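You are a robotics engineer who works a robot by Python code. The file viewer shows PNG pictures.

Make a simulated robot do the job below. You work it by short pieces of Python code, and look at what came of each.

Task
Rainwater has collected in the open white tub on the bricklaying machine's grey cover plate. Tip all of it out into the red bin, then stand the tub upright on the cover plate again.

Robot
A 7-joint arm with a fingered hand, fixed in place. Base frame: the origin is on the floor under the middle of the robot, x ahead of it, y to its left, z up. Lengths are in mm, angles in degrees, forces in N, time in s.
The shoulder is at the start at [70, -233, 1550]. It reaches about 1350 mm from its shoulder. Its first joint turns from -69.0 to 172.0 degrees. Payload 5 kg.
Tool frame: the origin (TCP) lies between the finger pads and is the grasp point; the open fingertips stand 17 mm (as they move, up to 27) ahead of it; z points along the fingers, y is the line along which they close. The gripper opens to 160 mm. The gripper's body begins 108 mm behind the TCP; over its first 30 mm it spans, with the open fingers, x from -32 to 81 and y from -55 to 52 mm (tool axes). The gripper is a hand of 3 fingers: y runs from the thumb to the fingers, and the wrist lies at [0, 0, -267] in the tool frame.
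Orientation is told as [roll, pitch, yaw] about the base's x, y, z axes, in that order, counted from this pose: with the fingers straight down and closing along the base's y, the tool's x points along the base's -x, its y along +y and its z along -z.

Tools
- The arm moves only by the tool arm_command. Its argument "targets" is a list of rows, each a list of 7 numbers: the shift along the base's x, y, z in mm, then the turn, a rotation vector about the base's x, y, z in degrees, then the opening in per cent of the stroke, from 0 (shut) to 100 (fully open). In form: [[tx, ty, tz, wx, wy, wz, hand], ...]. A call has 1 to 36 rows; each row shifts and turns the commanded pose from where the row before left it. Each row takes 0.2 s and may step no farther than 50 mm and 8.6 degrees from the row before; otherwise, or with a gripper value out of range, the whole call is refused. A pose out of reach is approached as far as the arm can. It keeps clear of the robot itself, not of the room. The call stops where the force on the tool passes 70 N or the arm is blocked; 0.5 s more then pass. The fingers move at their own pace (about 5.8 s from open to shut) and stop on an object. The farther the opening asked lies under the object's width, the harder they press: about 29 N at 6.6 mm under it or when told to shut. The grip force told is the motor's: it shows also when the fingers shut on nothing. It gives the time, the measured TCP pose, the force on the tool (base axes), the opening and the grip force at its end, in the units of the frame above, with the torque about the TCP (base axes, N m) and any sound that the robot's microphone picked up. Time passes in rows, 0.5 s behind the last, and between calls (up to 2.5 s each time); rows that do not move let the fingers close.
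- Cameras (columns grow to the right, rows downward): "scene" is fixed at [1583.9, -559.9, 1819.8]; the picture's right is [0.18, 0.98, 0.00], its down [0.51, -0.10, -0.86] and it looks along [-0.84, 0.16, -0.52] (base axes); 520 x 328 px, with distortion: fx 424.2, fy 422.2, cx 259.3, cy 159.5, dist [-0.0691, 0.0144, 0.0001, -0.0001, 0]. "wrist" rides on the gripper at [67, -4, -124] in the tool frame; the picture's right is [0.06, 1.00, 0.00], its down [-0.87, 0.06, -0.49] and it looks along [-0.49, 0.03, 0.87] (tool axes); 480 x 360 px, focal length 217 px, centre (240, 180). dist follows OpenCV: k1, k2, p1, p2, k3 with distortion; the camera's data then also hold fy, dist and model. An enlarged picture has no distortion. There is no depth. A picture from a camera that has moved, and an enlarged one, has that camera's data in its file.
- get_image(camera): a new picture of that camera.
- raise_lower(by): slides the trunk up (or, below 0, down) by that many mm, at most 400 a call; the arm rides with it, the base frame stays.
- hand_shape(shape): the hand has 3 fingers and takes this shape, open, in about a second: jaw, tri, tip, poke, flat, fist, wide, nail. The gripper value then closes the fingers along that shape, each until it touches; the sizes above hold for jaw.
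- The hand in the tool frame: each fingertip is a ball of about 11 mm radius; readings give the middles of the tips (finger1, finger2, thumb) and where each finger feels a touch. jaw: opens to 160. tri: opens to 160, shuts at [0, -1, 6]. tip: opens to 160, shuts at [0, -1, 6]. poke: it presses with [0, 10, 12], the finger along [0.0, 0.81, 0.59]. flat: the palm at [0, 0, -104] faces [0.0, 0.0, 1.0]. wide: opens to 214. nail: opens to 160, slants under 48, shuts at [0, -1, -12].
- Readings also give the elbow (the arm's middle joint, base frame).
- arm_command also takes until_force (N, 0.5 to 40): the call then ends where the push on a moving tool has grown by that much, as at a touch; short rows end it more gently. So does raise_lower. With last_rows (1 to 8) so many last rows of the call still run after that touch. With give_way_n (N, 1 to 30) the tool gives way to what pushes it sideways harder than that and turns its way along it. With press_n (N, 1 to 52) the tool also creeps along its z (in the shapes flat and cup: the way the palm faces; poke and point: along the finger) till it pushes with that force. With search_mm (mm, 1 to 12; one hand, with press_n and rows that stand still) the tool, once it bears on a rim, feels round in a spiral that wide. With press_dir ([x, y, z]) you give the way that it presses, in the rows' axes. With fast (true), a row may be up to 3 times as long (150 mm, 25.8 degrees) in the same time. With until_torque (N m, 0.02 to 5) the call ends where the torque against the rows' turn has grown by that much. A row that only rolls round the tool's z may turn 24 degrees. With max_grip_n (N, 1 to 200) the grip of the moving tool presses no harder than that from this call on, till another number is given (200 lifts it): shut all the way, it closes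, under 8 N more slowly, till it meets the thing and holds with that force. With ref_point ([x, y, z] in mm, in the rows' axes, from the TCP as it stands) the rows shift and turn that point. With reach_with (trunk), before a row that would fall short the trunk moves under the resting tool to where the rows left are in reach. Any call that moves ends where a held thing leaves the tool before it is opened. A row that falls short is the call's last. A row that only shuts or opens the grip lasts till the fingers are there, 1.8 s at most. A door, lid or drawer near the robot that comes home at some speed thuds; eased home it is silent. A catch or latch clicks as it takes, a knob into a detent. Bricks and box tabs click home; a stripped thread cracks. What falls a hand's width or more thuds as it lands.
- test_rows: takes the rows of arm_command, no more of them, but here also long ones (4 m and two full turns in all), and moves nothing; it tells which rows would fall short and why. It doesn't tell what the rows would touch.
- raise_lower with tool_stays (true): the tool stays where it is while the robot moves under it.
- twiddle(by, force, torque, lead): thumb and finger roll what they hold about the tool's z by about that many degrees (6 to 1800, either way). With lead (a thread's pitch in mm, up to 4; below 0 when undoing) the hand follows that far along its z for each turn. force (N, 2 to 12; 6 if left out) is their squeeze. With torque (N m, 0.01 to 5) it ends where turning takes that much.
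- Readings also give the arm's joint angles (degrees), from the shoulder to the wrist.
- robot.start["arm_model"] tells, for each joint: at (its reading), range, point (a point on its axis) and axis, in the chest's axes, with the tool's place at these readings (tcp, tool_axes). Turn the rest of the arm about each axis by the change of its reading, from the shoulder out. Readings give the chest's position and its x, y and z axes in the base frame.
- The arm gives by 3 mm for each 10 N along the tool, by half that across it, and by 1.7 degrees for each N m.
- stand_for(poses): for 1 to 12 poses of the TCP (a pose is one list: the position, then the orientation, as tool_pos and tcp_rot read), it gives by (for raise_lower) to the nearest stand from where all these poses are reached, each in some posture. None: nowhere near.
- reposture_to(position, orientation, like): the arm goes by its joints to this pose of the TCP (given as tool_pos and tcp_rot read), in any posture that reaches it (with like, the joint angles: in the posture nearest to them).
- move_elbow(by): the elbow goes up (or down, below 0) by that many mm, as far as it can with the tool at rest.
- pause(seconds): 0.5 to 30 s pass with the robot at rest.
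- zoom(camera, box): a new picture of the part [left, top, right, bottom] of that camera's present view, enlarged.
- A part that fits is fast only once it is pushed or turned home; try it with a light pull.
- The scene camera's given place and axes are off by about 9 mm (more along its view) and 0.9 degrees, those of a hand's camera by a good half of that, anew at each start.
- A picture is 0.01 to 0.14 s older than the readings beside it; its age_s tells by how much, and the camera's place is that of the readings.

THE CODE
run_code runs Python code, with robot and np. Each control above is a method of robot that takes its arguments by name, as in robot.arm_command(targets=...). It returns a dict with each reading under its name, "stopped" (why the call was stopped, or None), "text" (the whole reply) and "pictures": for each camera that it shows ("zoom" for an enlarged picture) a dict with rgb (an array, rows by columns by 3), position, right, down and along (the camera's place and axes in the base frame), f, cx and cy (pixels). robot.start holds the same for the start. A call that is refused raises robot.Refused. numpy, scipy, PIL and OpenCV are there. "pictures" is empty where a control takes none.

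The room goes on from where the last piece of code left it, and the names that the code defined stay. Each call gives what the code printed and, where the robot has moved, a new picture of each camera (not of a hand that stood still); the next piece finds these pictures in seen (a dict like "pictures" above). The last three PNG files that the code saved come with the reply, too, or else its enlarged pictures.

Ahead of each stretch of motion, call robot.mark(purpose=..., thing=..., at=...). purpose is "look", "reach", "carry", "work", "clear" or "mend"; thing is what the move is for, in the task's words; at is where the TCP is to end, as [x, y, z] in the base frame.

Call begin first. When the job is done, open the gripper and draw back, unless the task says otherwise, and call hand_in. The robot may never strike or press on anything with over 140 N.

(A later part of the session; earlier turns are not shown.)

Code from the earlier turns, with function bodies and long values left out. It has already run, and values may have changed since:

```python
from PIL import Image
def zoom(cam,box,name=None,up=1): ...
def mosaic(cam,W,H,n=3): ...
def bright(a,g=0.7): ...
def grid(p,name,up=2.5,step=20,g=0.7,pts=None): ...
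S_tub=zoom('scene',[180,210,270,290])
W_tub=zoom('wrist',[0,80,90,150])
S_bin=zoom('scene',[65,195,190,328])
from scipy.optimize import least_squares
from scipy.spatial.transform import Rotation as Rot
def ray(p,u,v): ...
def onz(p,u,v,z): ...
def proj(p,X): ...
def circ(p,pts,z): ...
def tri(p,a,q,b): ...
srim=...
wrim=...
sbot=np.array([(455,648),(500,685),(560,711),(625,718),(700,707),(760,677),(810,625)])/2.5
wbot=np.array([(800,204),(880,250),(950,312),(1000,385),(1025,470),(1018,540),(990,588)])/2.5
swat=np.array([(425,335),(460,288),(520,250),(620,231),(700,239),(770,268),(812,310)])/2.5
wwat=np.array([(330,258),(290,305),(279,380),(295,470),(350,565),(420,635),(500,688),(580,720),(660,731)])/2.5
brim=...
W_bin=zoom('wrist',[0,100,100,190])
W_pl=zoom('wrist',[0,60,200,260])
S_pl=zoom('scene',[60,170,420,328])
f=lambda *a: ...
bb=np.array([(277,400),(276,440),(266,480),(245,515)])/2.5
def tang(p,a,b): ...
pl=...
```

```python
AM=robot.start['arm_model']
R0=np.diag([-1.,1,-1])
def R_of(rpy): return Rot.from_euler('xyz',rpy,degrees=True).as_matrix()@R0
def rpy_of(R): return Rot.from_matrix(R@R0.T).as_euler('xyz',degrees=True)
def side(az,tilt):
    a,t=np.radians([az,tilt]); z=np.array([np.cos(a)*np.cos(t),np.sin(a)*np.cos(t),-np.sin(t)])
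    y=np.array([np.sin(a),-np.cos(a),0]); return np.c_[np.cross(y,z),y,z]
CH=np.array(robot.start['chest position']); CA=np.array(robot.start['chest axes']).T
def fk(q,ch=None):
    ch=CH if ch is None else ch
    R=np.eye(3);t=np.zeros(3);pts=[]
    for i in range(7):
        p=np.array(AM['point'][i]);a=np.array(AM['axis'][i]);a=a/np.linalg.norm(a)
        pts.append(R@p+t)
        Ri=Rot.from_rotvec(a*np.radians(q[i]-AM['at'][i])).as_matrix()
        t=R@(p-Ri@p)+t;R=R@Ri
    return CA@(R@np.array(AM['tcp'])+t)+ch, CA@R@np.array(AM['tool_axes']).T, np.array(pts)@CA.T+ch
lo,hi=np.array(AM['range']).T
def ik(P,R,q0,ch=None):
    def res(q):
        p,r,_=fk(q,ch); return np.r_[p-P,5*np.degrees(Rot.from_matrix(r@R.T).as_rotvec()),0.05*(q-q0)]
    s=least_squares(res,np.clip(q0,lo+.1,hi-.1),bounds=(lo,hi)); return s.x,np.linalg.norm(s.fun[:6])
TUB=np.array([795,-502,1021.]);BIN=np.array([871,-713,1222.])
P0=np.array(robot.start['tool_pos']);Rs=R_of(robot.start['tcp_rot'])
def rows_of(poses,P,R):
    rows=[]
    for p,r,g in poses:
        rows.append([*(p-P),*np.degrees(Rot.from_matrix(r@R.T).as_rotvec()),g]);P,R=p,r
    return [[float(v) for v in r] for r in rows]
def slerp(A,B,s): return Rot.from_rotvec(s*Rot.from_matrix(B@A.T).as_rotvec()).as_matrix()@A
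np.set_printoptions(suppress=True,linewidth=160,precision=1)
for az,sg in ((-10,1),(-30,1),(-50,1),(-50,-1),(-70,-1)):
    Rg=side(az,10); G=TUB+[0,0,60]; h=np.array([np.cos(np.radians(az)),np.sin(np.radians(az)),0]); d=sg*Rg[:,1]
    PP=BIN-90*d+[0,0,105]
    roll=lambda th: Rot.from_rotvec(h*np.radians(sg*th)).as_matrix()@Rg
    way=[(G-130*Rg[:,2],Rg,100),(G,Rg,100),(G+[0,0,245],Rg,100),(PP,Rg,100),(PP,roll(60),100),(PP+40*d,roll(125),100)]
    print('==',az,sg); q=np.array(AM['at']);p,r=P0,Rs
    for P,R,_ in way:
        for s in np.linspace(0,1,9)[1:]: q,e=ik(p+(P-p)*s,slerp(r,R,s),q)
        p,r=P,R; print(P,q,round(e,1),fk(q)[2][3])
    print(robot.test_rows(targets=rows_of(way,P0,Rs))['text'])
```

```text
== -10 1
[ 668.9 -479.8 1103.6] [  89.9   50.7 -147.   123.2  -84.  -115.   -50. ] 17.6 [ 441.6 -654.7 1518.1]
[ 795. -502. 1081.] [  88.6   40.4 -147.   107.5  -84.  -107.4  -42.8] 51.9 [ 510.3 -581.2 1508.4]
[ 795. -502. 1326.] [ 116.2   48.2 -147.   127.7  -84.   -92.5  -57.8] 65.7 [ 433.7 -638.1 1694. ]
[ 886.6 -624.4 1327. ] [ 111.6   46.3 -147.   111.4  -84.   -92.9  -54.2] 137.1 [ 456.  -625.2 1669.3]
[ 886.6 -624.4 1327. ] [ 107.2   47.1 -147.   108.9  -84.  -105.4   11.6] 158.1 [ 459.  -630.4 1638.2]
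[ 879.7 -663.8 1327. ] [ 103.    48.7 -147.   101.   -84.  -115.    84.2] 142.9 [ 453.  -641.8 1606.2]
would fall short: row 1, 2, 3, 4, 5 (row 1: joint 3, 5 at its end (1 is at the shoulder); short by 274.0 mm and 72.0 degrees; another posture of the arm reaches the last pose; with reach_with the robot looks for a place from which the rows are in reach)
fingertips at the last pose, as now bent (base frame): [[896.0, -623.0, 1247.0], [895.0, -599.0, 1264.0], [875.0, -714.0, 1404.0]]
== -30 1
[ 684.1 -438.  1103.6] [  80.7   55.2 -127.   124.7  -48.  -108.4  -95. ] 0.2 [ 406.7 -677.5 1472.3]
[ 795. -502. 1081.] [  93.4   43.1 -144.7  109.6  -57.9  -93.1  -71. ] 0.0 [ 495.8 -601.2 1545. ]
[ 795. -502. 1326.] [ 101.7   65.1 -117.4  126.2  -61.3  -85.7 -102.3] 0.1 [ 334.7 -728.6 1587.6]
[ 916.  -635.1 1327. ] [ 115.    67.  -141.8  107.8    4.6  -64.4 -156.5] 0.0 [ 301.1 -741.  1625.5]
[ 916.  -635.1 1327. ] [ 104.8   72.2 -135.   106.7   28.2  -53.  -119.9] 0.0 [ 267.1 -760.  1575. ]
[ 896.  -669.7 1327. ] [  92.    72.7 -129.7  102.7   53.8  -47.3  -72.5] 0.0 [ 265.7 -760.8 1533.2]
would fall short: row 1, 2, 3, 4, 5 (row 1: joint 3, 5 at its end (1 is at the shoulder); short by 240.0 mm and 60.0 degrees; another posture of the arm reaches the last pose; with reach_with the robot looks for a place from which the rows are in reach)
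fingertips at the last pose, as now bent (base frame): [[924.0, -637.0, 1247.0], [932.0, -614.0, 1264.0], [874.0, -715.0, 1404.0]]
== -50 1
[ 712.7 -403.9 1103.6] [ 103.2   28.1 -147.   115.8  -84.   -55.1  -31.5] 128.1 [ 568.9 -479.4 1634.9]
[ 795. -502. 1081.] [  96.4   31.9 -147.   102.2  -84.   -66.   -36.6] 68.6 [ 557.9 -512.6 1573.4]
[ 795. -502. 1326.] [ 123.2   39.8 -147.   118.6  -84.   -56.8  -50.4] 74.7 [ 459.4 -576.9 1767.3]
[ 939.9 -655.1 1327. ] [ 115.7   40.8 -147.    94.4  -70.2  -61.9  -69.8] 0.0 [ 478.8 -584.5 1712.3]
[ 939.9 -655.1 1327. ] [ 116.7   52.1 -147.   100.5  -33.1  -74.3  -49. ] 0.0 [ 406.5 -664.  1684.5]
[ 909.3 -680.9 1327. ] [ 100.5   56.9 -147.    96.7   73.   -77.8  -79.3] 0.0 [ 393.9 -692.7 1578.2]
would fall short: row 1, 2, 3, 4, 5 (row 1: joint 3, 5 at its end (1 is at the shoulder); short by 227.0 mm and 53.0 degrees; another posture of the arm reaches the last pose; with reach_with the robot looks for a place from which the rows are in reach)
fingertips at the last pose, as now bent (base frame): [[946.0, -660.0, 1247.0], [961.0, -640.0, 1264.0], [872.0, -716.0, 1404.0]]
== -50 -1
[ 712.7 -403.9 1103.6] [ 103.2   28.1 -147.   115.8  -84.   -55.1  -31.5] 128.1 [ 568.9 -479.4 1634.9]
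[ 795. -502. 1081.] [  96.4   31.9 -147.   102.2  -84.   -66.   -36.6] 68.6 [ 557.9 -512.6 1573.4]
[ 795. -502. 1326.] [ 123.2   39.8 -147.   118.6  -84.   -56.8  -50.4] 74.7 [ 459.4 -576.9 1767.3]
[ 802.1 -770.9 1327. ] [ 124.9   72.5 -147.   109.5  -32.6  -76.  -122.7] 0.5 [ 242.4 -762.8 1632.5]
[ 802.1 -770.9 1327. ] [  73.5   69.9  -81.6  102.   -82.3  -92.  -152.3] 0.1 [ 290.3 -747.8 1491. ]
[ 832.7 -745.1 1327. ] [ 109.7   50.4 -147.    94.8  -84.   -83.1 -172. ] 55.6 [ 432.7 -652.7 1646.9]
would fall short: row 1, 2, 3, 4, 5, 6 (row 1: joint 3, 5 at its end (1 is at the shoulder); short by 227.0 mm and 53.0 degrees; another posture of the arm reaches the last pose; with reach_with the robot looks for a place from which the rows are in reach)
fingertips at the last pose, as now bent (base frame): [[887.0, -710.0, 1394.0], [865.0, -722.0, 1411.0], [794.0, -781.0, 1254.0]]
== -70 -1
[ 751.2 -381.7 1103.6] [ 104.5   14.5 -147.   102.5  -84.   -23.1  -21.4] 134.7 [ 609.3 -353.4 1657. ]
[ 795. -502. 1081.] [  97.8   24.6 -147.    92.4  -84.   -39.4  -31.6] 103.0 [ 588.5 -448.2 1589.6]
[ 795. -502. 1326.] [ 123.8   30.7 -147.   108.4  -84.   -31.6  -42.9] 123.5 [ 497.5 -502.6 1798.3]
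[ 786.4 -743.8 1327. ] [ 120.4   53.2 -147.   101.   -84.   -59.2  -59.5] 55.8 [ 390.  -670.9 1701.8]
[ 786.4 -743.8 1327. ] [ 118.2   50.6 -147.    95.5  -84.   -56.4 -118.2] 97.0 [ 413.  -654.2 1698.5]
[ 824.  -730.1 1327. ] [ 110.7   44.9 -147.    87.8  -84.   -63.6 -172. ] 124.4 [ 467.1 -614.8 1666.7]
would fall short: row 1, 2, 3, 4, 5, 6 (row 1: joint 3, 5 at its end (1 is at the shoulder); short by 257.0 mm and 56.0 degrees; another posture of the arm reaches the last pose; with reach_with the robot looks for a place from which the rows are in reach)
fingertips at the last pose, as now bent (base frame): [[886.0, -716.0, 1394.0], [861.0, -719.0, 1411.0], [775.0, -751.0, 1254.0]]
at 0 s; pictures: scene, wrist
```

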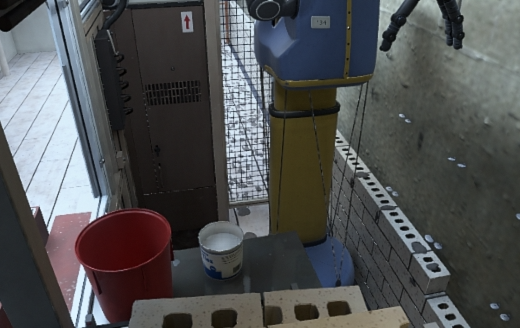

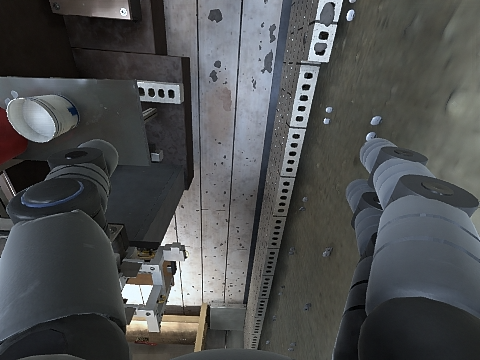

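```python
rng=np.random.default_rng(0)
for az in (-15,-30,-45):
    Rg=side(az,8); G=TUB+[0,0,60]; P=G-150*Rg[:,2]+[0,0,40]
    sols=[]
    for k in range(60):
        q,e=ik(P,Rg,rng.uniform(lo,hi))
        if e<2: sols.append(q)
    sols.sort(key=lambda q:q[0]); print('az',az)
    for q in sols[::2]: print(q,fk(q)[2][3],round(min((q-lo).min(),(hi-q).min())))
```

```text
az -15
[-23.9  25.5   3.2 130.5  20.  -31.4 108. ] [-101.  -477.  1072.7] 13
[-17.7  -0.5  23.1 130.6  -9.4 -31.  100.3] [ -68.1 -243.6 1004.9] 13
[-16.1  -4.   26.1 130.6 -13.5 -31.1  99.1] [ -53.8 -211.2 1001.8] 13
[ -1.7 -23.   48.4 130.2 -39.5 -33.1  92.5] [  78.6  -39.8 1022. ] 0
[ -1.7 -23.   48.4 130.2 -39.6 -33.2  92.5] [  78.8  -39.8 1022. ] 0
[ -1.7 -23.   48.5 130.2 -39.7 -33.2  92.6] [  79.2  -39.9 1022. ] 0
[ 30.   70.  -89.5 128.7  82.7 -40.5 120.8] [ 183.8 -748.3 1353.9] 1
[ 32.3  70.  -92.3 128.7  83.6 -40.7 120.9] [ 190.2 -748.3 1357.7] 0
[ 33.4  70.  -93.7 128.7  84.  -40.8 121. ] [ 193.1 -748.3 1359.6] 0
[ 33.6  70.1 -93.8 128.7  84.  -40.8 121.1] [ 193.3 -748.4 1360. ] 0
[  77.4  -23.   121.3  129.2   72.4 -113.6  -93.9] [ 582.1  -43.3 1415.5] 0
[  77.4  -23.   121.3  129.2   72.3 -113.6  -93.9] [ 582.1  -43.3 1415.8] 0
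[  89.3   56.7 -139.7  128.8  -82.3 -115.   -59.4] [ 398.4 -689.2 1517.6] 0
[  89.7   56.4 -140.4  128.8  -81.8 -115.   -59.4] [ 400.6 -687.8 1519.9] 0
[  89.8   56.3 -140.6  128.8  -81.7 -115.   -59.4] [ 401.  -687.4 1520.3] 0
[  95.7   -7.4  147.   130.4   34.2 -109.5  -86.1] [ 629.7 -181.2 1574.3] 0
[  95.7   -7.4  147.   130.4   34.  -109.5  -85.9] [ 629.7 -181.3 1574.3] 0
[167.1 121.  147.  129.7  58.5 -35.8 117. ] [  32.4 -704.  1244. ] 0
[167.2 121.1 147.  129.7  58.5 -35.8 116.9] [  32.4 -703.6 1243.4] 0
az -30
[-14.2   3.9  -1.8 129.5  37.6 -30.5  77.6] [ -31.5 -270.4  998.1] 15
[-14.2   0.6   0.9 129.6  33.9 -30.1  76.8] [ -31.7 -240.3  996.9] 14
[-13.8  -5.2   5.5 129.7  27.5 -29.5  75.1] [ -27.5 -186.1  998.1] 14
[-13.4  13.6  -9.6 129.2  48.4 -32.   80.1] [ -21.2 -358.8 1009.4] 15
[-12.4 -13.3  12.3 129.8  18.3 -28.9  72.7] [ -12.6 -111.8 1007.1] 10
[ -9.6 -22.3  20.6 129.9   8.  -28.4  69.9] [  16.8  -32.2 1027.5] 1
[ -9.3 -23.   21.3 129.9   7.  -28.4  69.8] [  19.7  -26.5 1029.4] 0
[ -9.3 -23.   21.3 129.9   7.1 -28.4  69.7] [  19.7  -26.5 1029.4] 0
[ -9.3 -23.   21.3 129.9   7.1 -28.4  69.8] [  19.7  -26.5 1029.4] 0
[ -9.3 -23.   21.3 129.9   7.1 -28.4  69.7] [  19.7  -26.5 1029.4] 0
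[ -9.3 -23.   21.3 129.9   7.1 -28.4  69.8] [  19.7  -26.5 1029.4] 0
[ -5.6  34.2 -30.9 128.3  73.4 -36.5  84.9] [  55.7 -532.7 1074.1] 11
[ -2.9  37.6 -35.9 128.1  78.1 -37.5  85.6] [  77.3 -558.3 1091. ] 6
[  1.1  41.5 -42.6 127.8  84.  -38.8  86.3] [ 106.1 -586.1 1113.4] 0
[  1.1  41.5 -42.5 127.8  84.  -38.8  86.3] [ 106.1 -586.1 1113.4] 0
[  50.3   60.9  -84.6  128.5  -70.5 -115.   -95.7] [ 307.1 -706.  1357.8] 0
[  51.    61.   -85.6  128.5  -70.  -115.   -95.7] [ 309.  -706.1 1360.5] 0
[  60.6   61.   -98.1  128.8  -62.9 -114.1  -96.8] [ 333.  -706.4 1396.3] 1
[  80.    57.7 -123.9  129.3  -45.9 -112.2 -100.5] [ 387.6 -691.5 1473.4] 3
[  81.    57.5 -125.2  129.4  -45.1 -112.1 -100.6] [ 390.6 -690.1 1477.6] 3
[  90.8   52.7 -140.   129.6  -32.4 -111.1 -103.7] [ 429.9 -665.3 1527. ] 4
[  95.    49.5 -147.   129.8  -25.1 -110.7 -105.6] [ 451.9 -646.7 1552.2] 0
az -45
[ -5.4 -15.7  -0.2 123.5  46.7 -16.9  58.8] [  56.6  -81.5 1008.7] 7
[ -5.   -8.6  -6.3 123.1  55.1 -18.7  60.8] [  58.6 -145.6  994.6] 14
[ -4.9 -23.    6.3 123.8  38.1 -15.5  56.5] [  62.8  -17.7 1030.7] 0
[ -4.9 -23.    6.3 123.8  38.1 -15.4  56.5] [  62.8  -17.7 1030.7] 0
[ -3.8  -0.9 -12.9 122.6  64.3 -20.9  62.8] [  69.3 -216.2  987.9] 20
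[ -1.2   7.7 -20.9 122.   75.  -23.8  64.9] [  92.8 -295.7  991.6] 9
[  1.9  14.5 -28.1 121.4  84.  -26.5  66.1] [ 120.7 -357.1 1003.8] 0
[  1.9  14.5 -28.1 121.4  84.  -26.5  66.1] [ 120.7 -357.  1003.7] 0
at 0 s; pictures: none, as the robot has not moved
```

```python
FL=np.diag([-1.,-1,1])
def plan(az,tilt,flip,sg,th=125):
    Rg=side(az,tilt); G=TUB+[0,0,60]; h=np.array([np.cos(np.radians(az)),np.sin(np.radians(az)),0]); d=sg*Rg[:,1]
    if flip: Rg=Rg@FL
    PP=BIN-90*d+[0,0,105]
    roll=lambda t: Rot.from_rotvec(h*np.radians(sg*t)).as_matrix()@Rg
    return [(G-130*Rg[:,2],Rg,100),(G,Rg,100),(G+[0,0,245],Rg,100),(PP,Rg,100),(PP,roll(60),100),(PP+40*d,roll(th),100)]
for az,tilt in ((10,25),(0,25),(-15,25),(-30,25),(-15,15),(-15,35)):
    way=plan(az,tilt,1,1)
    print('==',az,tilt); q=np.array(AM['at']);p,r=P0,Rs
    for P,R,_ in way:
        for s in np.linspace(0,1,9)[1:]: q,e=ik(p+(P-p)*s,slerp(r,R,s),q)
        p,r=P,R; print(P,q,round(e,1),fk(q)[2][3])
    print(robot.test_rows(targets=rows_of(way,P0,Rs))['text'].split('\n')[0])
```

```text
== 10 25
[ 679.  -522.5 1135.9] [ 107.3   93.9 -147.   123.    14.5  -20.1  -15. ] 0.0 [  62.2 -795.1 1515. ]
[ 795. -502. 1081.] [  97.2   73.3 -145.9  109.9   25.8  -23.2   -3.9] 0.0 [ 254.1 -765.2 1542.3]
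[ 795. -502. 1326.] [ 122.1   88.6 -132.8  122.2  -15.6  -22.8    5.3] 0.0 [ 118.7 -794.1 1551. ]
[ 855.4 -624.4 1327. ] [ 122.1   87.2 -132.7  106.4  -14.5   -8.3    2.2] 0.0 [ 129.9 -793.  1558.1]
[ 855.4 -624.4 1327. ] [ 113.6   85.6 -134.2   94.     7.6   23.6   57.4] 0.0 [ 145.2 -791.2 1554.7]
[ 862.3 -663.8 1327. ] [  82.9   76.3 -124.9   78.9   59.4   23.2  135. ] 0.0 [ 228.8 -771.8 1509.2]
every row is in reach
== 0 25
[ 677.2 -502.  1135.9] [ 101.1   87.4 -147.   127.4   26.3  -36.7  -14.1] 0.1 [ 121.3 -793.5 1528.4]
[ 795. -502. 1081.] [  95.5   70.8 -145.1  112.7   28.2  -37.    -0.9] 0.0 [ 276.9 -756.7 1539.2]
[ 795. -502. 1326.] [ 121.4   85.5 -133.   125.2  -16.8  -36.6   13.4] 0.0 [ 144.6 -791.1 1566. ]
[ 871. -623. 1327.] [ 121.1   83.9 -133.   108.6  -14.3  -21.5    9.6] 0.0 [ 157.8 -788.9 1573.5]
[ 871. -623. 1327.] [ 113.4   85.6 -133.9   98.8    8.     9.2   58.9] 0.0 [ 144.4 -791.3 1554.2]
[ 871. -663. 1327.] [  88.1   77.2 -130.4   85.7   56.9   10.3  127.6] 0.0 [ 221.2 -774.7 1521.1]
every row is in reach
== -15 25
[ 681.2 -471.5 1135.9] [  92.6   72.7 -147.   130.7   52.1  -61.7  -20. ] 0.4 [ 257.5 -763.5 1527.4]
[ 795. -502. 1081.] [  92.3   66.  -141.9  114.9   28.8  -57.3    5.6] 0.0 [ 320.4 -737.  1530.8]
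[ 795. -502. 1326.] [ 116.    77.8 -127.1  127.4  -30.2  -55.4   35.8] 0.0 [ 212.7 -776.  1595.1]
[ 894.3 -626.1 1327. ] [ 115.1   77.4 -127.5  109.2  -20.1  -39.5   23.9] 0.0 [ 217.2 -774.9 1594.2]
[ 894.3 -626.1 1327. ] [ 106.5   83.8 -127.3  103.7    8.9  -12.2   61.8] 0.0 [ 163.5 -788.4 1554.5]
[ 883.9 -664.7 1327. ] [  86.4   77.1 -127.4   93.    55.5   -8.2  117.4] 0.0 [ 222.5 -774.2 1517.9]
every row is in reach
== -30 25
[ 693.  -443.1 1135.9] [ 104.8   42.2 -147.   128.4  -84.   -75.9  134.8] 23.3 [ 493.9 -594.9 1629.6]
[ 795. -502. 1081.] [ 101.4   52.9 -147.   114.8  -18.5  -75.1   63.5] 0.1 [ 424.  -669.  1589.9]
[ 795. -502. 1326.] [ 108.3   63.2 -116.1  125.1  -77.9  -63.8   90.5] 0.0 [ 344.2 -719.3 1624. ]
[ 916.  -635.1 1327. ] [ 109.1   69.3 -119.9  105.7  -37.5  -52.8   45.8] 0.0 [ 292.8 -747.  1607.9]
[ 916.  -635.1 1327. ] [  99.1   79.9 -119.7  105.8    8.4  -32.9   65.6] 0.0 [ 202.3 -780.4 1552.9]
[ 896.  -669.7 1327. ] [  80.3   74.5 -120.2   96.6   58.5  -26.5  107.3] 0.0 [ 245.5 -765.9 1501.4]
would fall short: row 1, 2 (row 1: joint 3, 5 at its end (1 is at the shoulder); short by 90.0 mm and 11.0 degrees; another posture of the arm reaches the last pose; with reach_with the robot looks for a place from which the rows are in reach)
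== -15 15
[ 673.7 -469.5 1114.6] [  94.2   49.7 -147.   126.4  -84.  -105.5  128.9] 6.6 [ 449.9 -648.5 1546.5]
[ 795. -502. 1081.] [  91.4   39.4 -147.   109.8  -84.   -98.3  135.9] 48.1 [ 517.6 -573.7 1529.9]
[ 795. -502. 1326.] [ 119.1   46.9 -147.   128.3  -84.   -83.2  121.7] 57.1 [ 433.8 -629.3 1716.5]
[ 894.3 -626.1 1327. ] [ 123.    75.3 -146.6  110.3    5.3  -44.2   14. ] 0.0 [ 223.6 -771.2 1612.9]
[ 894.3 -626.1 1327. ] [ 114.7   80.  -142.4  106.5   21.5  -25.8   60.4] 0.0 [ 191.6 -782.5 1573.6]
[ 883.9 -664.7 1327. ] [  98.8   77.1 -138.9   99.2   51.   -21.5  116.3] 0.0 [ 221.8 -775.3 1545.4]
would fall short: row 1, 2 (row 1: joint 3 at its end (1 is at the shoulder); short by 132.0 mm and 16.0 degrees; another posture of the arm reaches the last pose; with reach_with the robot looks for a place from which the rows are in reach)
== -15 35
[ 692.1 -474.4 1155.6] [ 113.5   76.3 -147.   131.7  -11.3  -60.2   29.2] 0.2 [ 223.1 -774.  1582.8]
[ 795. -502. 1081.] [ 104.4   64.7 -145.9  115.6   -2.8  -52.9   31.9] 0.0 [ 328.9 -731.9 1584.7]
[ 795. -502. 1326.] [ 129.5   71.5 -136.8  124.9  -46.6  -43.5   53.1] 0.0 [ 244.1 -757.6 1658.6]
[ 894.3 -626.1 1327. ] [ 127.    72.  -137.2  106.1  -34.1  -30.6   36.1] 0.0 [ 244.7 -759.5 1647.6]
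[ 894.3 -626.1 1327. ] [ 116.6   83.3 -135.1   99.4    2.2    1.2   64.3] 0.0 [ 164.4 -788.  1567.9]
[ 883.9 -664.7 1327. ] [  84.6   73.6 -130.3   84.4   64.8    1.5  123. ] 0.0 [ 252.7 -764.1 1508.7]
every row is in reach
at 0 s; pictures: scene, wrist
```

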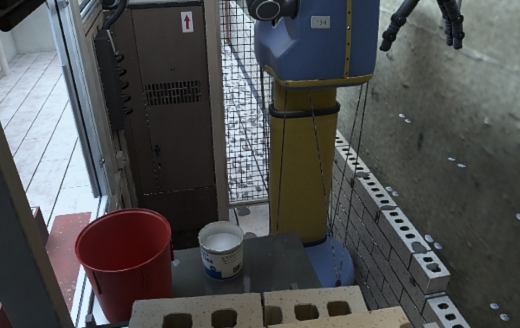

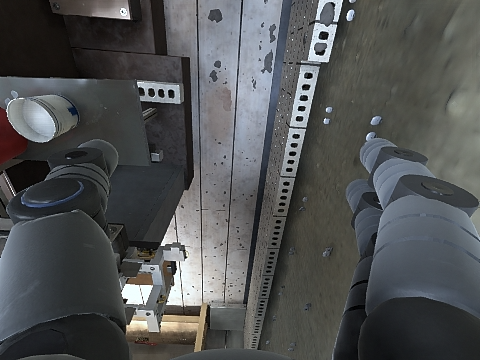

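```python
print('plate edge',onz(S_bin,*f(447,610),1020),onz(S_bin,*f(432,720),1020))
print('rail/frame foot',onz(S_pl,*f(150,330),1020),onz(S_pl,*f(185,325),1020))
print('wall foot',onz(W_pl,*f(1130,850),0),onz(W_pl,*f(1195,310),0))
grid(zoom('scene',[360,0,490,70]),'a.png',step=0,up=2); grid(zoom('scene',[0,0,200,130]),'b.png',step=0,up=2)
qs=np.array(AM['at'])
def family(P,R,n=50):
    sols=[]
    for k in range(n):
        q,e=ik(P,R,rng.uniform([-30,-10,-110,60,-80,-110,-170],[90,80,30,140,80,60,170]))
        if e<1 and min((q-lo).min(),(hi-q).min())>3: sols.append(q)
    return sorted(sols,key=lambda q:q[1])
def linpath(qa,qb):
    F=[fk(qa+(qb-qa)*s) for s in np.linspace(0,1,21)]
    T=np.array([x[0] for x in F]);E=np.array([x[2][3] for x in F])
    d=T[-1]-T[0]; s=np.clip((T-T[0])@d/(d@d+1e-9),0,1)
    return round(np.linalg.norm(T-T[0]-s[:,None]*d,axis=1).max()),round(T[:,2].min()),round(T[:,1].max()),round(E[:,1].min())
for P,az,tilt in (([720,-250,1300],-5,30),([700,-380,1220],-10,25),([679,-464,1140],-18,20),([780,-120,1420],10,40)):
    R=side(az,tilt)@FL; print(P,az,tilt)
    for q in family(np.array(P,float),R,24): print(q,fk(q)[2][3],linpath(qs,q))
```

```text
plate edge [ 830.1 -824.3 1020. ] [ 884.2 -822.  1020. ]
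rail/frame foot [ 420.1 -863.  1020. ] [ 418. -833. 1020.]
wall foot [2404.8  242.     0. ] [1097.7  239.3    0. ]
[720, -250, 1300] -5 30
[ 13.1 -12.5  15.9 140.5 -44.  -91.3 -63.3] [ 229.4 -121.8 1022.4] (545, 1300, 474, -310)
[ 10.1   9.8  -2.8 140.7 -10.1 -91.  -68.1] [ 203.6 -327.2 1011.9] (470, 1300, 440, -327)
[ 10.3  13.8  -6.2 140.7  -3.7 -90.9 -69.3] [ 204.7 -363.1 1019.7] (456, 1300, 432, -363)
[ 12.3  23.7 -15.1 140.7  10.9 -91.  -70.9] [ 216.1 -450.2 1052.1] (419, 1300, 406, -450)
[ 17.1  34.3 -26.7 140.6  27.5 -91.1 -72.8] [ 241.4 -536.  1108.1] (378, 1300, 374, -536)
[ 19.5  37.7 -31.1 140.6  32.6 -91.1 -72.9] [ 252.4 -561.3 1131.1] (363, 1300, 363, -561)
[ 121.8   38.4 -136.5  140.4  -66.6  -61.5  103. ] [ 472.  -561.7 1767.8] (61, 1300, 15, -562)
[ 22.8  41.3 -36.8 140.6  39.4 -91.2 -74.1] [ 266.9 -586.7 1159.2] (348, 1300, 351, -587)
[ 45.6  52.7 -68.9 140.5  65.6 -91.9 -75.8] [ 342.3 -658.8 1302.5] (281, 1300, 291, -659)
[700, -380, 1220] -10 25
[ -5.8  25.    6.  137.8 -14.6 -68.7 -50.8] [  56.1 -474.2 1041.9] (406, 1220, 380, -474)
[ -6.1  29.8   3.1 137.8 -11.5 -68.6 -48.1] [  55.8 -514.2 1062.9] (388, 1220, 367, -514)
[ -6.1  35.1  -0.1 137.8  -8.8 -68.5 -44.5] [  58.7 -556.6 1089.8] (368, 1220, 350, -557)
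[ -5.3  43.7  -6.  137.8  -3.3 -68.5 -39.6] [  69.2 -618.8 1140.3] (340, 1220, 322, -619)
[ -4.7  47.   -8.7 137.8  -0.9 -68.5 -38. ] [  75.2 -640.5 1161.9] (329, 1220, 311, -641)
[ -4.5  47.8  -8.9 137.8  -1.5 -68.4 -36.7] [  76.8 -645.2 1166.9] (326, 1220, 308, -645)
[ -4.5  48.   -9.7 137.8   0.4 -68.4 -38. ] [  77.2 -646.6 1168.4] (327, 1220, 308, -647)
[  3.5  62.6 -26.2 137.8  10.9 -68.5 -30. ] [ 120.2 -724.4 1279.9] (279, 1220, 250, -724)
[  9.1  67.  -34.3 137.8  13.6 -68.6 -26.8] [ 138.4 -741.9 1319.2] (263, 1220, 228, -742)
[ 16.7  70.7 -44.  137.8  15.2 -68.7 -23. ] [ 156.4 -754.8 1357. ] (247, 1220, 203, -755)
[ 35.7  74.8 -66.8 137.8  20.5 -68.9 -19.9] [ 187.2 -766.3 1412.7] (225, 1220, 158, -766)
[ 38.   75.1 -69.4 137.7  20.7 -68.9 -19.3] [ 190.  -767.1 1418.1] (223, 1220, 152, -767)
[ 43.7  75.4 -76.5 137.7  23.9 -69.  -20.3] [ 198.5 -767.7 1428.9] (218, 1220, 141, -768)
[ 45.9  75.5 -79.2 137.7  25.1 -69.  -20.7] [ 201.8 -767.7 1432.6] (217, 1220, 138, -768)
[ 46.5  75.6 -79.6 137.7  24.3 -69.  -19.9] [ 201.9 -768.1 1434.5] (216, 1220, 135, -768)
[ 47.   75.8 -79.8 137.7  23.  -69.  -18.6] [ 201.7 -768.6 1436.7] (215, 1220, 132, -769)
[ 53.6  76.1 -87.2 137.7  23.5 -69.  -17.2] [ 209.1 -769.4 1450.3] (209, 1220, 116, -769)
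[679, -464, 1140] -18 20
[ -8.6  -4.8  25.1 131.6 -11.  -51.5 -84.5] [  19.8 -202.4  990.7] (535, 1140, 458, -310)
[-15.2  17.2   8.9 131.6   9.1 -51.4 -74.8] [ -35.  -404.6 1024.6] (453, 1140, 418, -405)
[-16.3  25.7   3.1 131.5  16.6 -51.8 -71.1] [ -36.2 -478.7 1055.1] (421, 1140, 397, -479)
[-16.6  32.7  -2.1 131.4  23.  -52.2 -68.3] [ -29.  -536.  1086.3] (398, 1140, 378, -536)
[-16.3  38.1  -6.2 131.4  27.7 -52.6 -66.1] [ -18.7 -576.4 1113.1] (380, 1140, 363, -576)
[-16.1  39.9  -7.5 131.4  29.  -52.8 -65.1] [ -14.8 -589.7 1123. ] (374, 1140, 357, -590)
[ -6.2  60.1 -31.5 131.   48.7 -55.3 -57.1] [  69.8 -710.4 1251.7] (304, 1140, 286, -710)
[ -5.9  60.5 -32.1 131.   48.8 -55.3 -56.7] [  71.6 -712.4 1254.9] (302, 1140, 284, -712)
[ -3.4  62.5 -35.9 130.9  50.8 -55.7 -55.7] [  83.7 -721.1 1269.8] (295, 1140, 276, -721)
[ -3.   62.8 -36.6 130.9  51.1 -55.7 -55.6] [  85.6 -722.4 1272.3] (294, 1140, 274, -722)
[ -0.8  64.1 -39.8 130.9  52.7 -56.  -55. ] [  95.1 -728.1 1283.2] (288, 1140, 267, -728)
[  0.   64.6 -41.  130.8  53.2 -56.1 -54.7] [  98.3 -730.  1287. ] (286, 1140, 265, -730)
[ 12.4  69.2 -57.6 130.7  59.5 -57.2 -52.3] [ 138.9 -747.1 1331. ] (265, 1140, 234, -747)
[ 13.   69.2 -58.3 130.6  59.9 -57.3 -52.5] [ 140.6 -747.2 1331.8] (264, 1140, 233, -747)
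[  56.8   71.5 -111.4  130.2   73.7  -60.1  -47.3] [ 239.5 -754.7 1423.2] (222, 1140, 140, -755)
[ 28.2  71.8 -77.1 130.5  64.9 -58.3 -50.1] [ 176.9 -755.2 1368.8] (245, 1140, 200, -755)
[ 31.9  71.9 -81.6 130.4  66.5 -58.5 -50.2] [ 185.6 -755.5 1375.1] (241, 1140, 193, -756)
[ 30.2  71.9 -79.5 130.5  65.5 -58.4 -49.8] [ 181.3 -755.8 1373.1] (243, 1140, 195, -756)
[780, -120, 1420] 10 40
[ 116.9   42.7 -105.3  129.9  -67.5  -31.5   74.4] [ 464.9 -587.  1739.4] (45, 1416, 15, -587)
at 0 s; pictures: a.png, b.png
```

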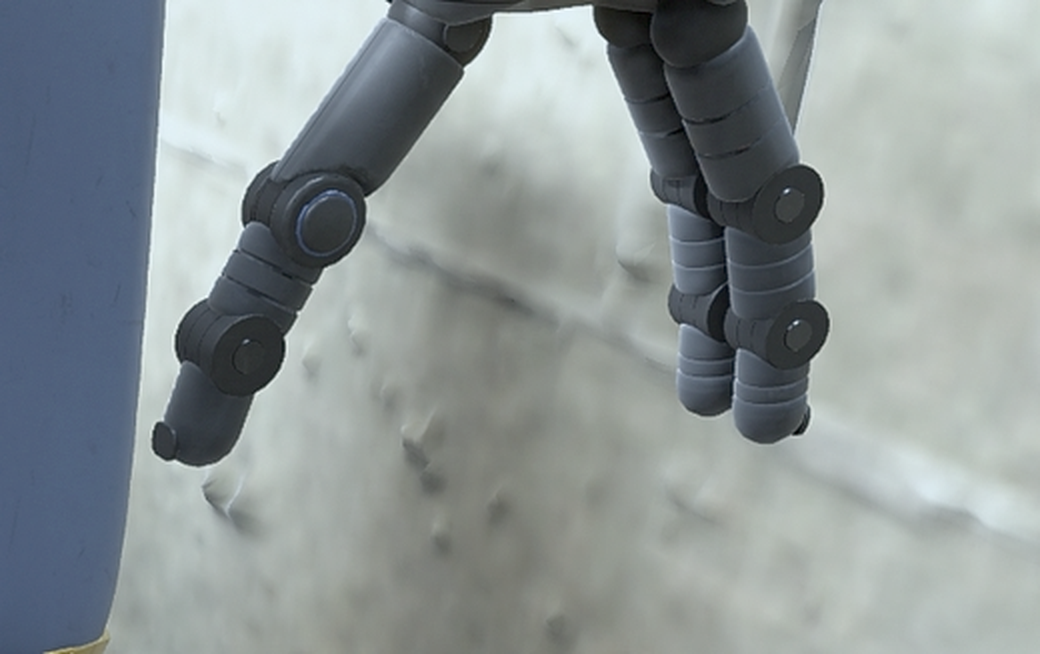

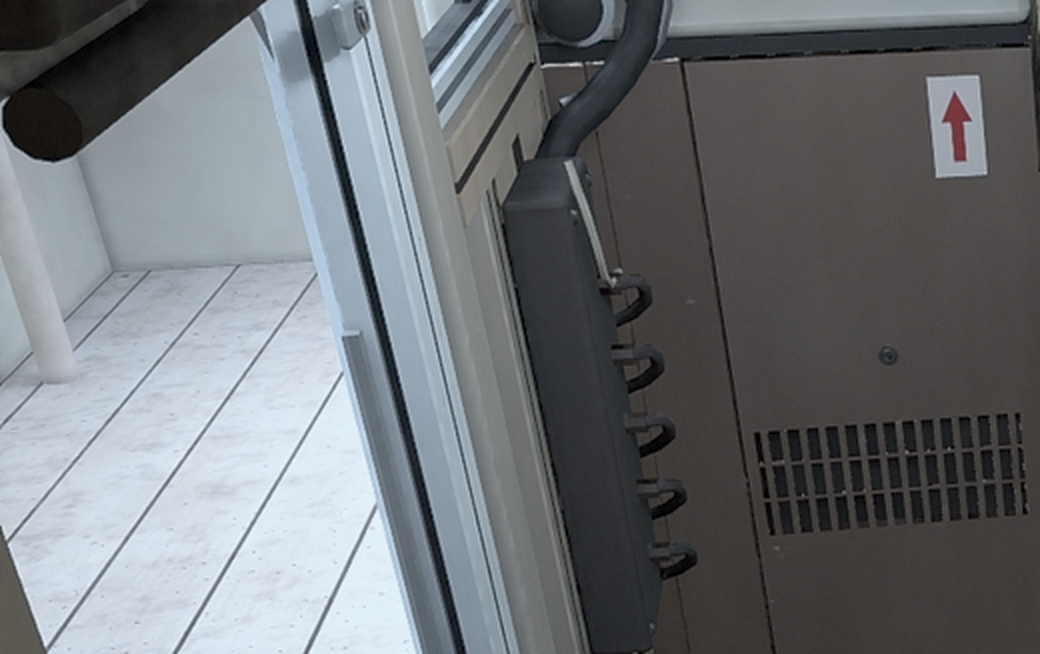

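```python
def follow(q,p,r,way,n=8,show=True):
    for P,R,_ in way:
        for s in np.linspace(0,1,n+1)[1:]: q,e=ik(p+(P-p)*s,slerp(r,R,s),q)
        p,r=P,R
        if show: print(P,q,round(e,1),fk(q)[2][3])
    return q
def swivel(q,P,R,zs):
    for z in zs:
        def res(x):
            p,r,pt=fk(x); return np.r_[p-P,5*np.degrees(Rot.from_matrix(r@R.T).as_rotvec()),0.02*(x-q),0.2*(pt[3,2]-z)]
        q=least_squares(res,np.clip(q,lo+.1,hi-.1),bounds=(lo,hi)).x; print('  ',q,fk(q)[2][3])
    return q
W1=np.array([790,-120,1360.]);R1=side(8,27)@FL
print(robot.test_rows(targets=rows_of([(P0+(W1-P0)*s,slerp(Rs,R1,s),100) for s in np.linspace(0,1,11)[1:]],P0,Rs))['text'].split('\n')[0])
q=follow(qs,P0,Rs,[(W1,R1,100)])
q=swivel(q,W1,R1,np.linspace(fk(q)[2][3][2],1060,9)[1:])
AZ,TILT=-18,20
Rg=side(AZ,TILT)@FL; G=TUB+[0,0,62]; zt=Rg[:,2]; d=side(AZ,TILT)[:,1]
rl=lambda t: Rot.from_rotvec(zt*np.radians(t)).as_matrix()@Rg
PP=BIN-90*d+[0,0,105]
q=follow(q,W1,R1,[(G-70*zt+[0,0,110],Rg,100),(G,Rg,100),(G+[0,0,245],Rg,100),(PP,Rg,100),(PP,rl(60),100),(PP+40*d,rl(135),100)])
```

```text
every row is in reach
[ 790. -120. 1360.] [ 133.6   24.3 -146.   133.3  -32.8  -53.8   81.5] 0.0 [ 468.3 -445.3 1886.8]
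   [ 122.4   35.8 -129.1  133.1  -47.   -55.3   76.3] [ 481.9 -537.8 1783.5]
   [ 109.    42.4 -111.1  132.8  -59.   -56.9   72.4] [ 488.9 -586.  1680.2]
   [ 93.7  45.1 -91.7 132.5 -70.5 -58.7  69.2] [ 492.  -604.6 1576.8]
   [ 78.1  43.9 -71.8 132.1 -82.4 -60.7  66.7] [ 492.5 -596.9 1473.5]
   [ 65.8  42.6 -57.1 131.9 -84.  -62.7  57.4] [ 474.8 -590.3 1391.2]
   [ 53.9  39.2 -42.8 131.8 -84.  -65.3  46.1] [ 450.6 -568.5 1306.7]
   [ 42.2  32.1 -28.2 131.7 -84.  -69.   32.3] [ 420.1 -516.7 1213.2]
   [ 20.7 -17.1   7.3 133.2 -40.4 -91.3 -70. ] [ 294.6  -72.4 1060.3]
[ 732.4 -481.7 1216.9] [ -3.5  13.6  15.7 131.   -4.9 -61.2 -71.6] 0.0 [  72.4 -375.7 1005.9]
[ 795. -502. 1083.] [ -3.6  11.7  12.7 115.    1.7 -44.8 -77.7] 0.0 [  71.5 -355.3 1001. ]
[ 795. -502. 1328.] [ 15.1   8.2  25.1 128.1 -29.1 -73.3 -64.1] 0.1 [ 247.3 -328.9 1025. ]
[ 898.8 -627.4 1327. ] [ 24.7  14.   30.  109.  -32.7 -64.5 -66.2] 0.0 [ 325.6 -387.2 1073.3]
[ 898.8 -627.4 1327. ] [ 35.5  -4.3  44.3 109.5 -20.  -69.5 -42.9] 0.0 [ 417.8 -217.3 1108.5]
[ 886.5 -665.4 1327. ] [ 54.2 -15.6  64.5 108.7   1.4 -73.1 -14.4] 0.0 [ 525.4 -114.5 1242.2]
at 0 s; pictures: scene, wrist
```

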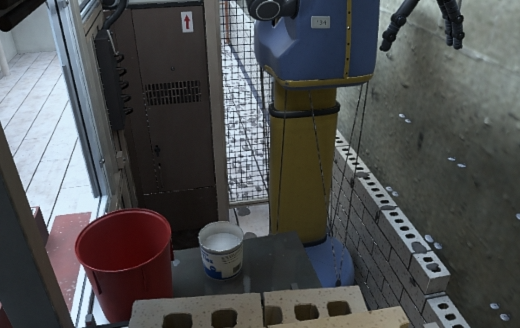

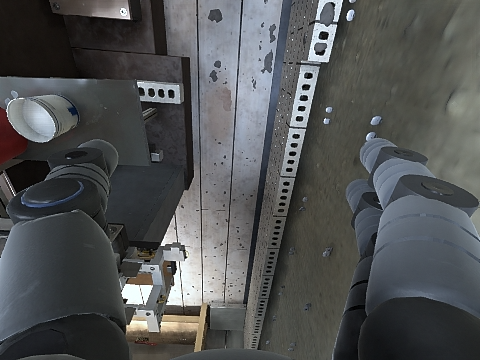

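```python
for W,az,tl in (([790,-150,1320],8,16),([780,-180,1290],5,19),([780,-130,1340],12,16)):
    W=np.array(W,float);R1=side(az,tl)@FL
    print(robot.test_rows(targets=rows_of([(P0+(W-P0)*s,slerp(Rs,R1,s),100) for s in np.linspace(0,1,13)[1:]],P0,Rs))['text'].split('\n')[0])
    q=follow(qs,P0,Rs,[(W,R1,100)])
    q=swivel(q,W,R1,np.linspace(fk(q)[2][3][2],1020,9)[1:])
S0=zoom('scene',[380,90,520,200]);W0=zoom('wrist',[290,0,420,150])
grid(S0,'a.png',up=2);grid(W0,'b.png',up=2)
```

```text
would fall short: row 12 (row 12: the arm can't take that pose from this posture; short by 7.0 mm and 2.0 degrees; another posture of the arm reaches the last pose; with reach_with the robot looks for a place from which the rows are in reach)
[ 790. -150. 1320.] [ 115.9   40.7 -147.   133.7   22.1  -70.7   15.8] 0.7 [ 478.7 -584.2 1713.5]
   [ 105.    48.7 -133.3  133.7   21.4  -70.1    3.9] [ 454.7 -636.9 1626.9]
   [  91.    54.  -116.3  133.8   18.6  -69.6   -5.3] [ 427.3 -668.  1540.2]
   [ 74.3  56.4 -96.6 133.8  15.6 -69.1 -13.9] [ 398.  -680.2 1453.6]
   [ 56.8  55.4 -76.2 133.8  12.4 -68.8 -22.3] [ 367.1 -674.6 1366.9]
   [ 41.3  51.1 -57.6 133.8   8.9 -68.5 -30.8] [ 334.4 -650.1 1280.2]
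   [ 29.   43.7 -41.7 133.8   4.9 -68.3 -40.1] [ 299.6 -602.8 1193.4]
   [ 19.4  32.6 -27.7 133.8  -0.  -68.3 -51. ] [ 261.8 -521.5 1106.8]
   [ 11.6  13.  -11.8 133.8  -7.6 -68.5 -68.2] [ 216.1 -352.4 1020.2]
every row is in reach
[ 780. -180. 1290.] [ 115.2   42.7 -147.   134.1   13.9  -71.6   23. ] 0.8 [ 469.2 -599.3 1703.3]
   [ 104.2   50.8 -133.6  134.1   15.1  -71.2    9.6] [ 441.1 -651.  1617.9]
   [  89.8   56.2 -116.3  134.1   13.8  -70.8   -0.7] [ 410.3 -681.2 1532.5]
   [ 72.1  58.5 -95.8 134.1  12.1 -70.5 -10.3] [ 378.2 -692.7 1447.1]
   [ 53.8  57.4 -74.7 134.1  10.2 -70.3 -19.7] [ 344.9 -686.7 1361.7]
   [ 37.9  52.8 -55.8 134.1   8.  -70.  -29.3] [ 310.4 -662.  1276.3]
   [ 25.6  45.2 -40.1 134.1   5.3 -69.9 -39.5] [ 274.3 -615.  1190.9]
   [ 16.4  34.2 -26.6 134.1   2.  -69.7 -51.5] [ 236.2 -535.1 1105.5]
   [  9.2  15.5 -12.  134.1  -3.  -69.8 -69.6] [ 193.1 -376.  1020.2]
every row is in reach
[ 780. -130. 1340.] [ 118.6   40.7 -147.   135.2   19.5  -67.6   17.4] 0.5 [ 470.9 -583.5 1733.1]
   [ 107.6   49.1 -132.1  135.3   13.9  -67.2    9.3] [ 448.1 -639.5 1644.1]
   [  93.2   54.7 -114.   135.3    7.9  -66.9    2.6] [ 423.3 -671.4 1554.9]
   [ 75.8  56.9 -93.2 135.3   2.2 -66.8  -3.7] [ 397.2 -683.3 1465.8]
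   [ 58.   55.6 -71.9 135.3  -3.6 -66.8 -10. ] [ 370.  -676.6 1376.7]
   [ 42.5  50.9 -52.8 135.3  -9.6 -67.  -16.6] [ 341.5 -650.2 1287.5]
   [ 30.4  43.  -36.6 135.2 -16.1 -67.3 -23.9] [ 311.6 -599.8 1198.3]
   [ 21.3  31.3 -22.2 135.2 -23.8 -67.9 -32.9] [ 279.6 -512.7 1109.2]
   [ 14.    8.4  -4.  135.  -36.6 -69.3 -49. ] [ 241.1 -313.1 1020.3]
at 0 s; pictures: scene, wrist, a.png, b.png
```

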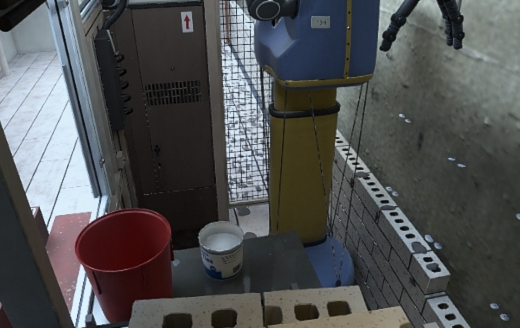

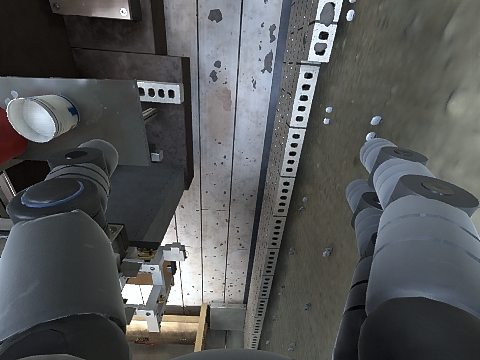

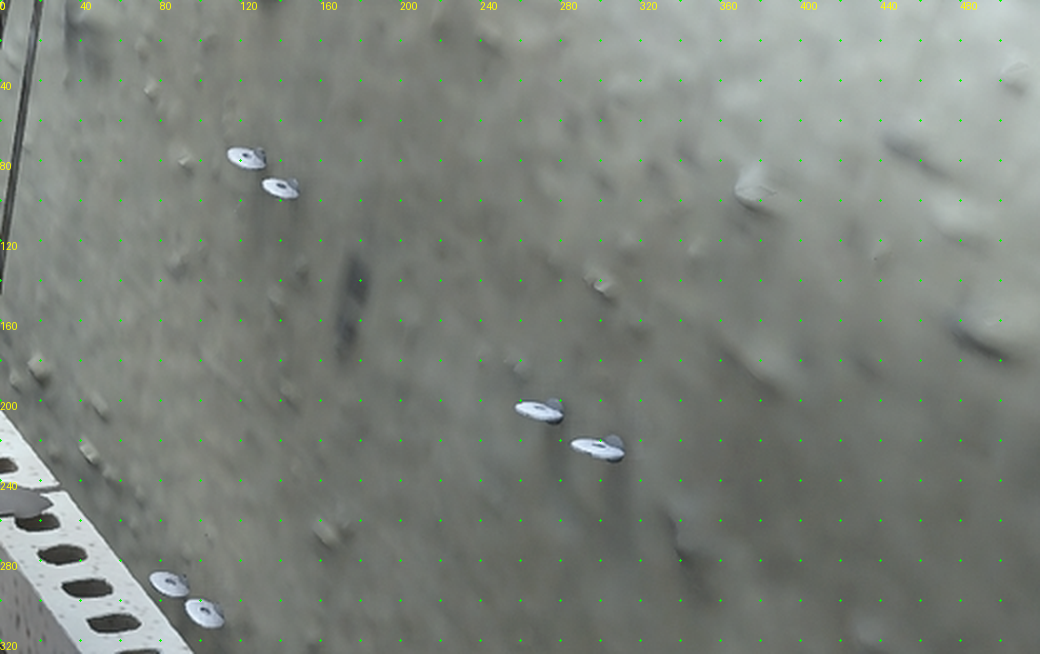

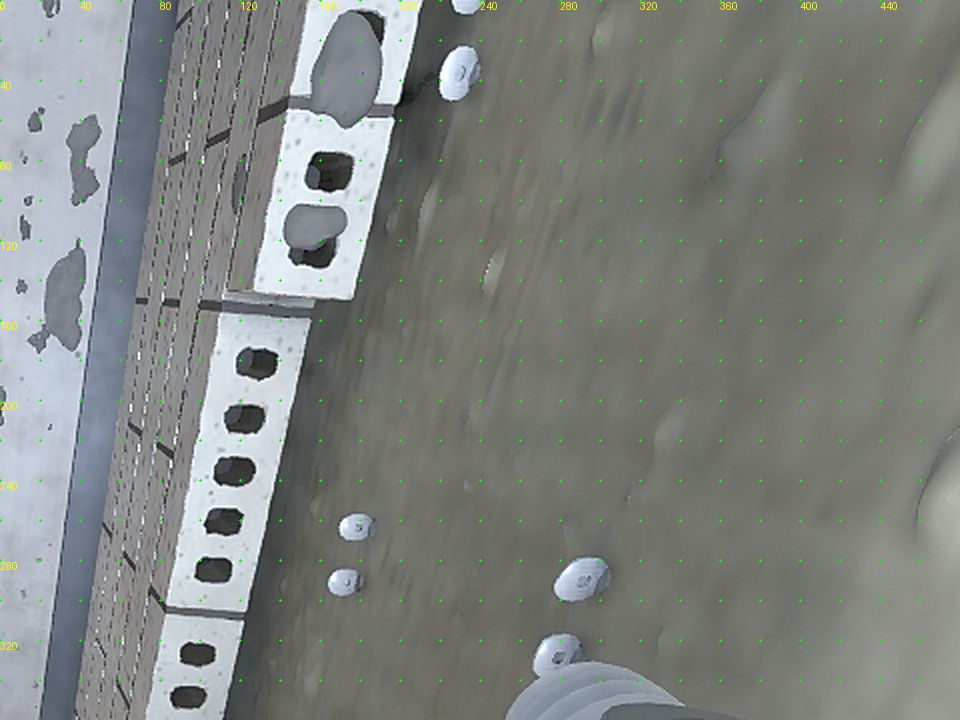

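```python
def ease(n,a=0.25):
    t=(np.arange(n)+.5)/n; v=np.minimum(1,np.minimum(t,1-t)/a); return np.cumsum(v)/v.sum()
CUR=[P0.copy(),Rs.copy()]
def show(r):
    print({k:r[k] for k in r if k in('t','stopped','tool_pos','tcp_rot','contact_force','wrist_torque','gripper_width','grasp_force','joint angles','elbow')})
def go(poses,**kw):
    r=robot.arm_command(targets=rows_of(poses,*CUR),**kw)
    if r['stopped']: CUR[:]=[np.array(r['tool_pos']),R_of(r['tcp_rot'])]
    else: CUR[:]=[poses[-1][0].copy(),poses[-1][1].copy()]
    return r
W1=np.array([790,-125,1340.]);R1=side(11,19)@FL
q=follow(qs,P0,Rs,[(W1,R1,100)]); q=swivel(q,W1,R1,np.linspace(fk(q)[2][3][2],1025,7)[1:])
poses=[(P0+(W1-P0)*s,slerp(Rs,R1,s),100) for s in ease(13)]
t=robot.test_rows(targets=rows_of(poses,*CUR))['text']; print(t.split('\n')[0])
if t.startswith('every') and abs(q[4])<70:
    robot.mark(purpose='reach',thing='white tub',at=[float(v) for v in G])
    r=go(poses); show(r)
    if not r['stopped']:
        r=robot.move_elbow(by=float(1028-r['elbow'][2])); print(r['text'])
```

```text
[ 790. -125. 1340.] [ 124.6   34.7 -147.   134.1   -4.6  -66.    45.7] 0.3 [ 477.8 -535.8 1793.2]
   [ 109.7   47.2 -126.4  134.   -13.3  -66.4   34. ] [ 457.6 -624.8 1665.2]
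   [  89.    53.7 -101.   134.   -21.   -67.    24. ] [ 432.4 -663.7 1537.2]
   [ 65.3  53.6 -72.7 133.9 -28.1 -67.8  14.1] [ 403.3 -664.2 1409.2]
   [ 44.5  47.1 -47.  133.8 -35.1 -68.9   3.3] [ 370.3 -625.7 1281.2]
   [ 29.3  34.  -25.6 133.7 -42.4 -70.5 -10.4] [ 331.8 -533.7 1153.1]
   [ 17.2   3.1  -0.4 133.6 -49.2 -74.2 -42.8] [ 271.1 -263.5 1025.8]
every row is in reach
{'stopped': 'stopped in row 3: the arm was blocked (upper arm on something outside); the commanded pose is now the measured one', 't': 1.1, 'tool_pos': [696.4, 9.0, 1537.4], 'tcp_rot': [0.2, -2.1, 0.6], 'contact_force': [0.3, 0.5, -1.2], 'wrist_torque': [0.01, -0.01, 0.02], 'gripper_width': 160.0, 'grasp_force': 0.1, 'joint angles': [147.6, 12.5, -128.4, 104.3, -53.7, 46.5, 87.9], 'elbow': [389.9, -327.5, 2003.4]}
at 1 s; pictures: scene, wrist
```

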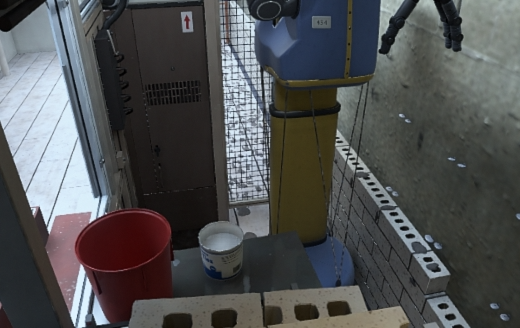

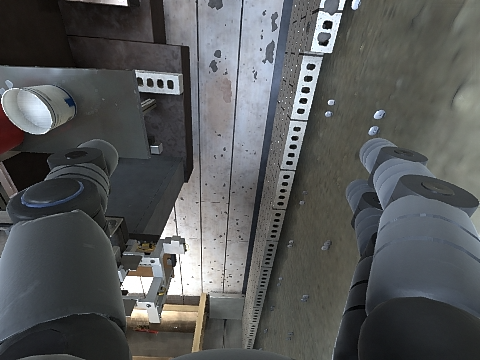

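```python
print(r['text'])
grid(zoom('scene',[150,0,330,80]),'a.png',step=0,up=2.2)
p=zoom('scene',[170,225,330,305]); a=p['rgb'].astype(float); 
Image.fromarray(np.clip((a-35)*4,0,255).astype(np.uint8)).resize((1300,818),Image.LANCZOS).save('b.png')
grid(zoom('scene',[420,0,520,55]),'c.png',step=0,up=2)
```

```text
t: 1.1
tool_pos: [696.4, 9.0, 1537.4]
tcp_rot: [0.2, -2.1, 0.6]
contact_force: [0.3, 0.5, -1.2]
wrist_torque: [0.01, -0.01, 0.02]
gripper_width: 160.0
grasp_force: 0.1
shape: jaw
fingertips: [[15.0, 89.5, 5.4], [-15.3, 89.3, 6.2], [-0.5, -91.9, 5.0]]
joint angles: [147.6, 12.5, -128.4, 104.3, -53.7, 46.5, 87.9]
elbow: [389.9, -327.5, 2003.4]
joints allow a turn about the tool's z of: [90.0, -270.0]
the upper arm leant on something, up to 23 N
trunk travel left (down, up): [-940.0, 0.0]
chest position: [6.2, 0.1, 1548.9]
chest axes: [[1.0, 0.0001, -0.0037], [-0.0001, 1.0, 0.0002], [0.0037, -0.0002, 1.0]]
stops so far: 1
stopped in row 3: the arm was blocked (upper arm on something outside); the commanded pose is now the measured one
at 1 s; pictures: a.png, b.png, c.png
```

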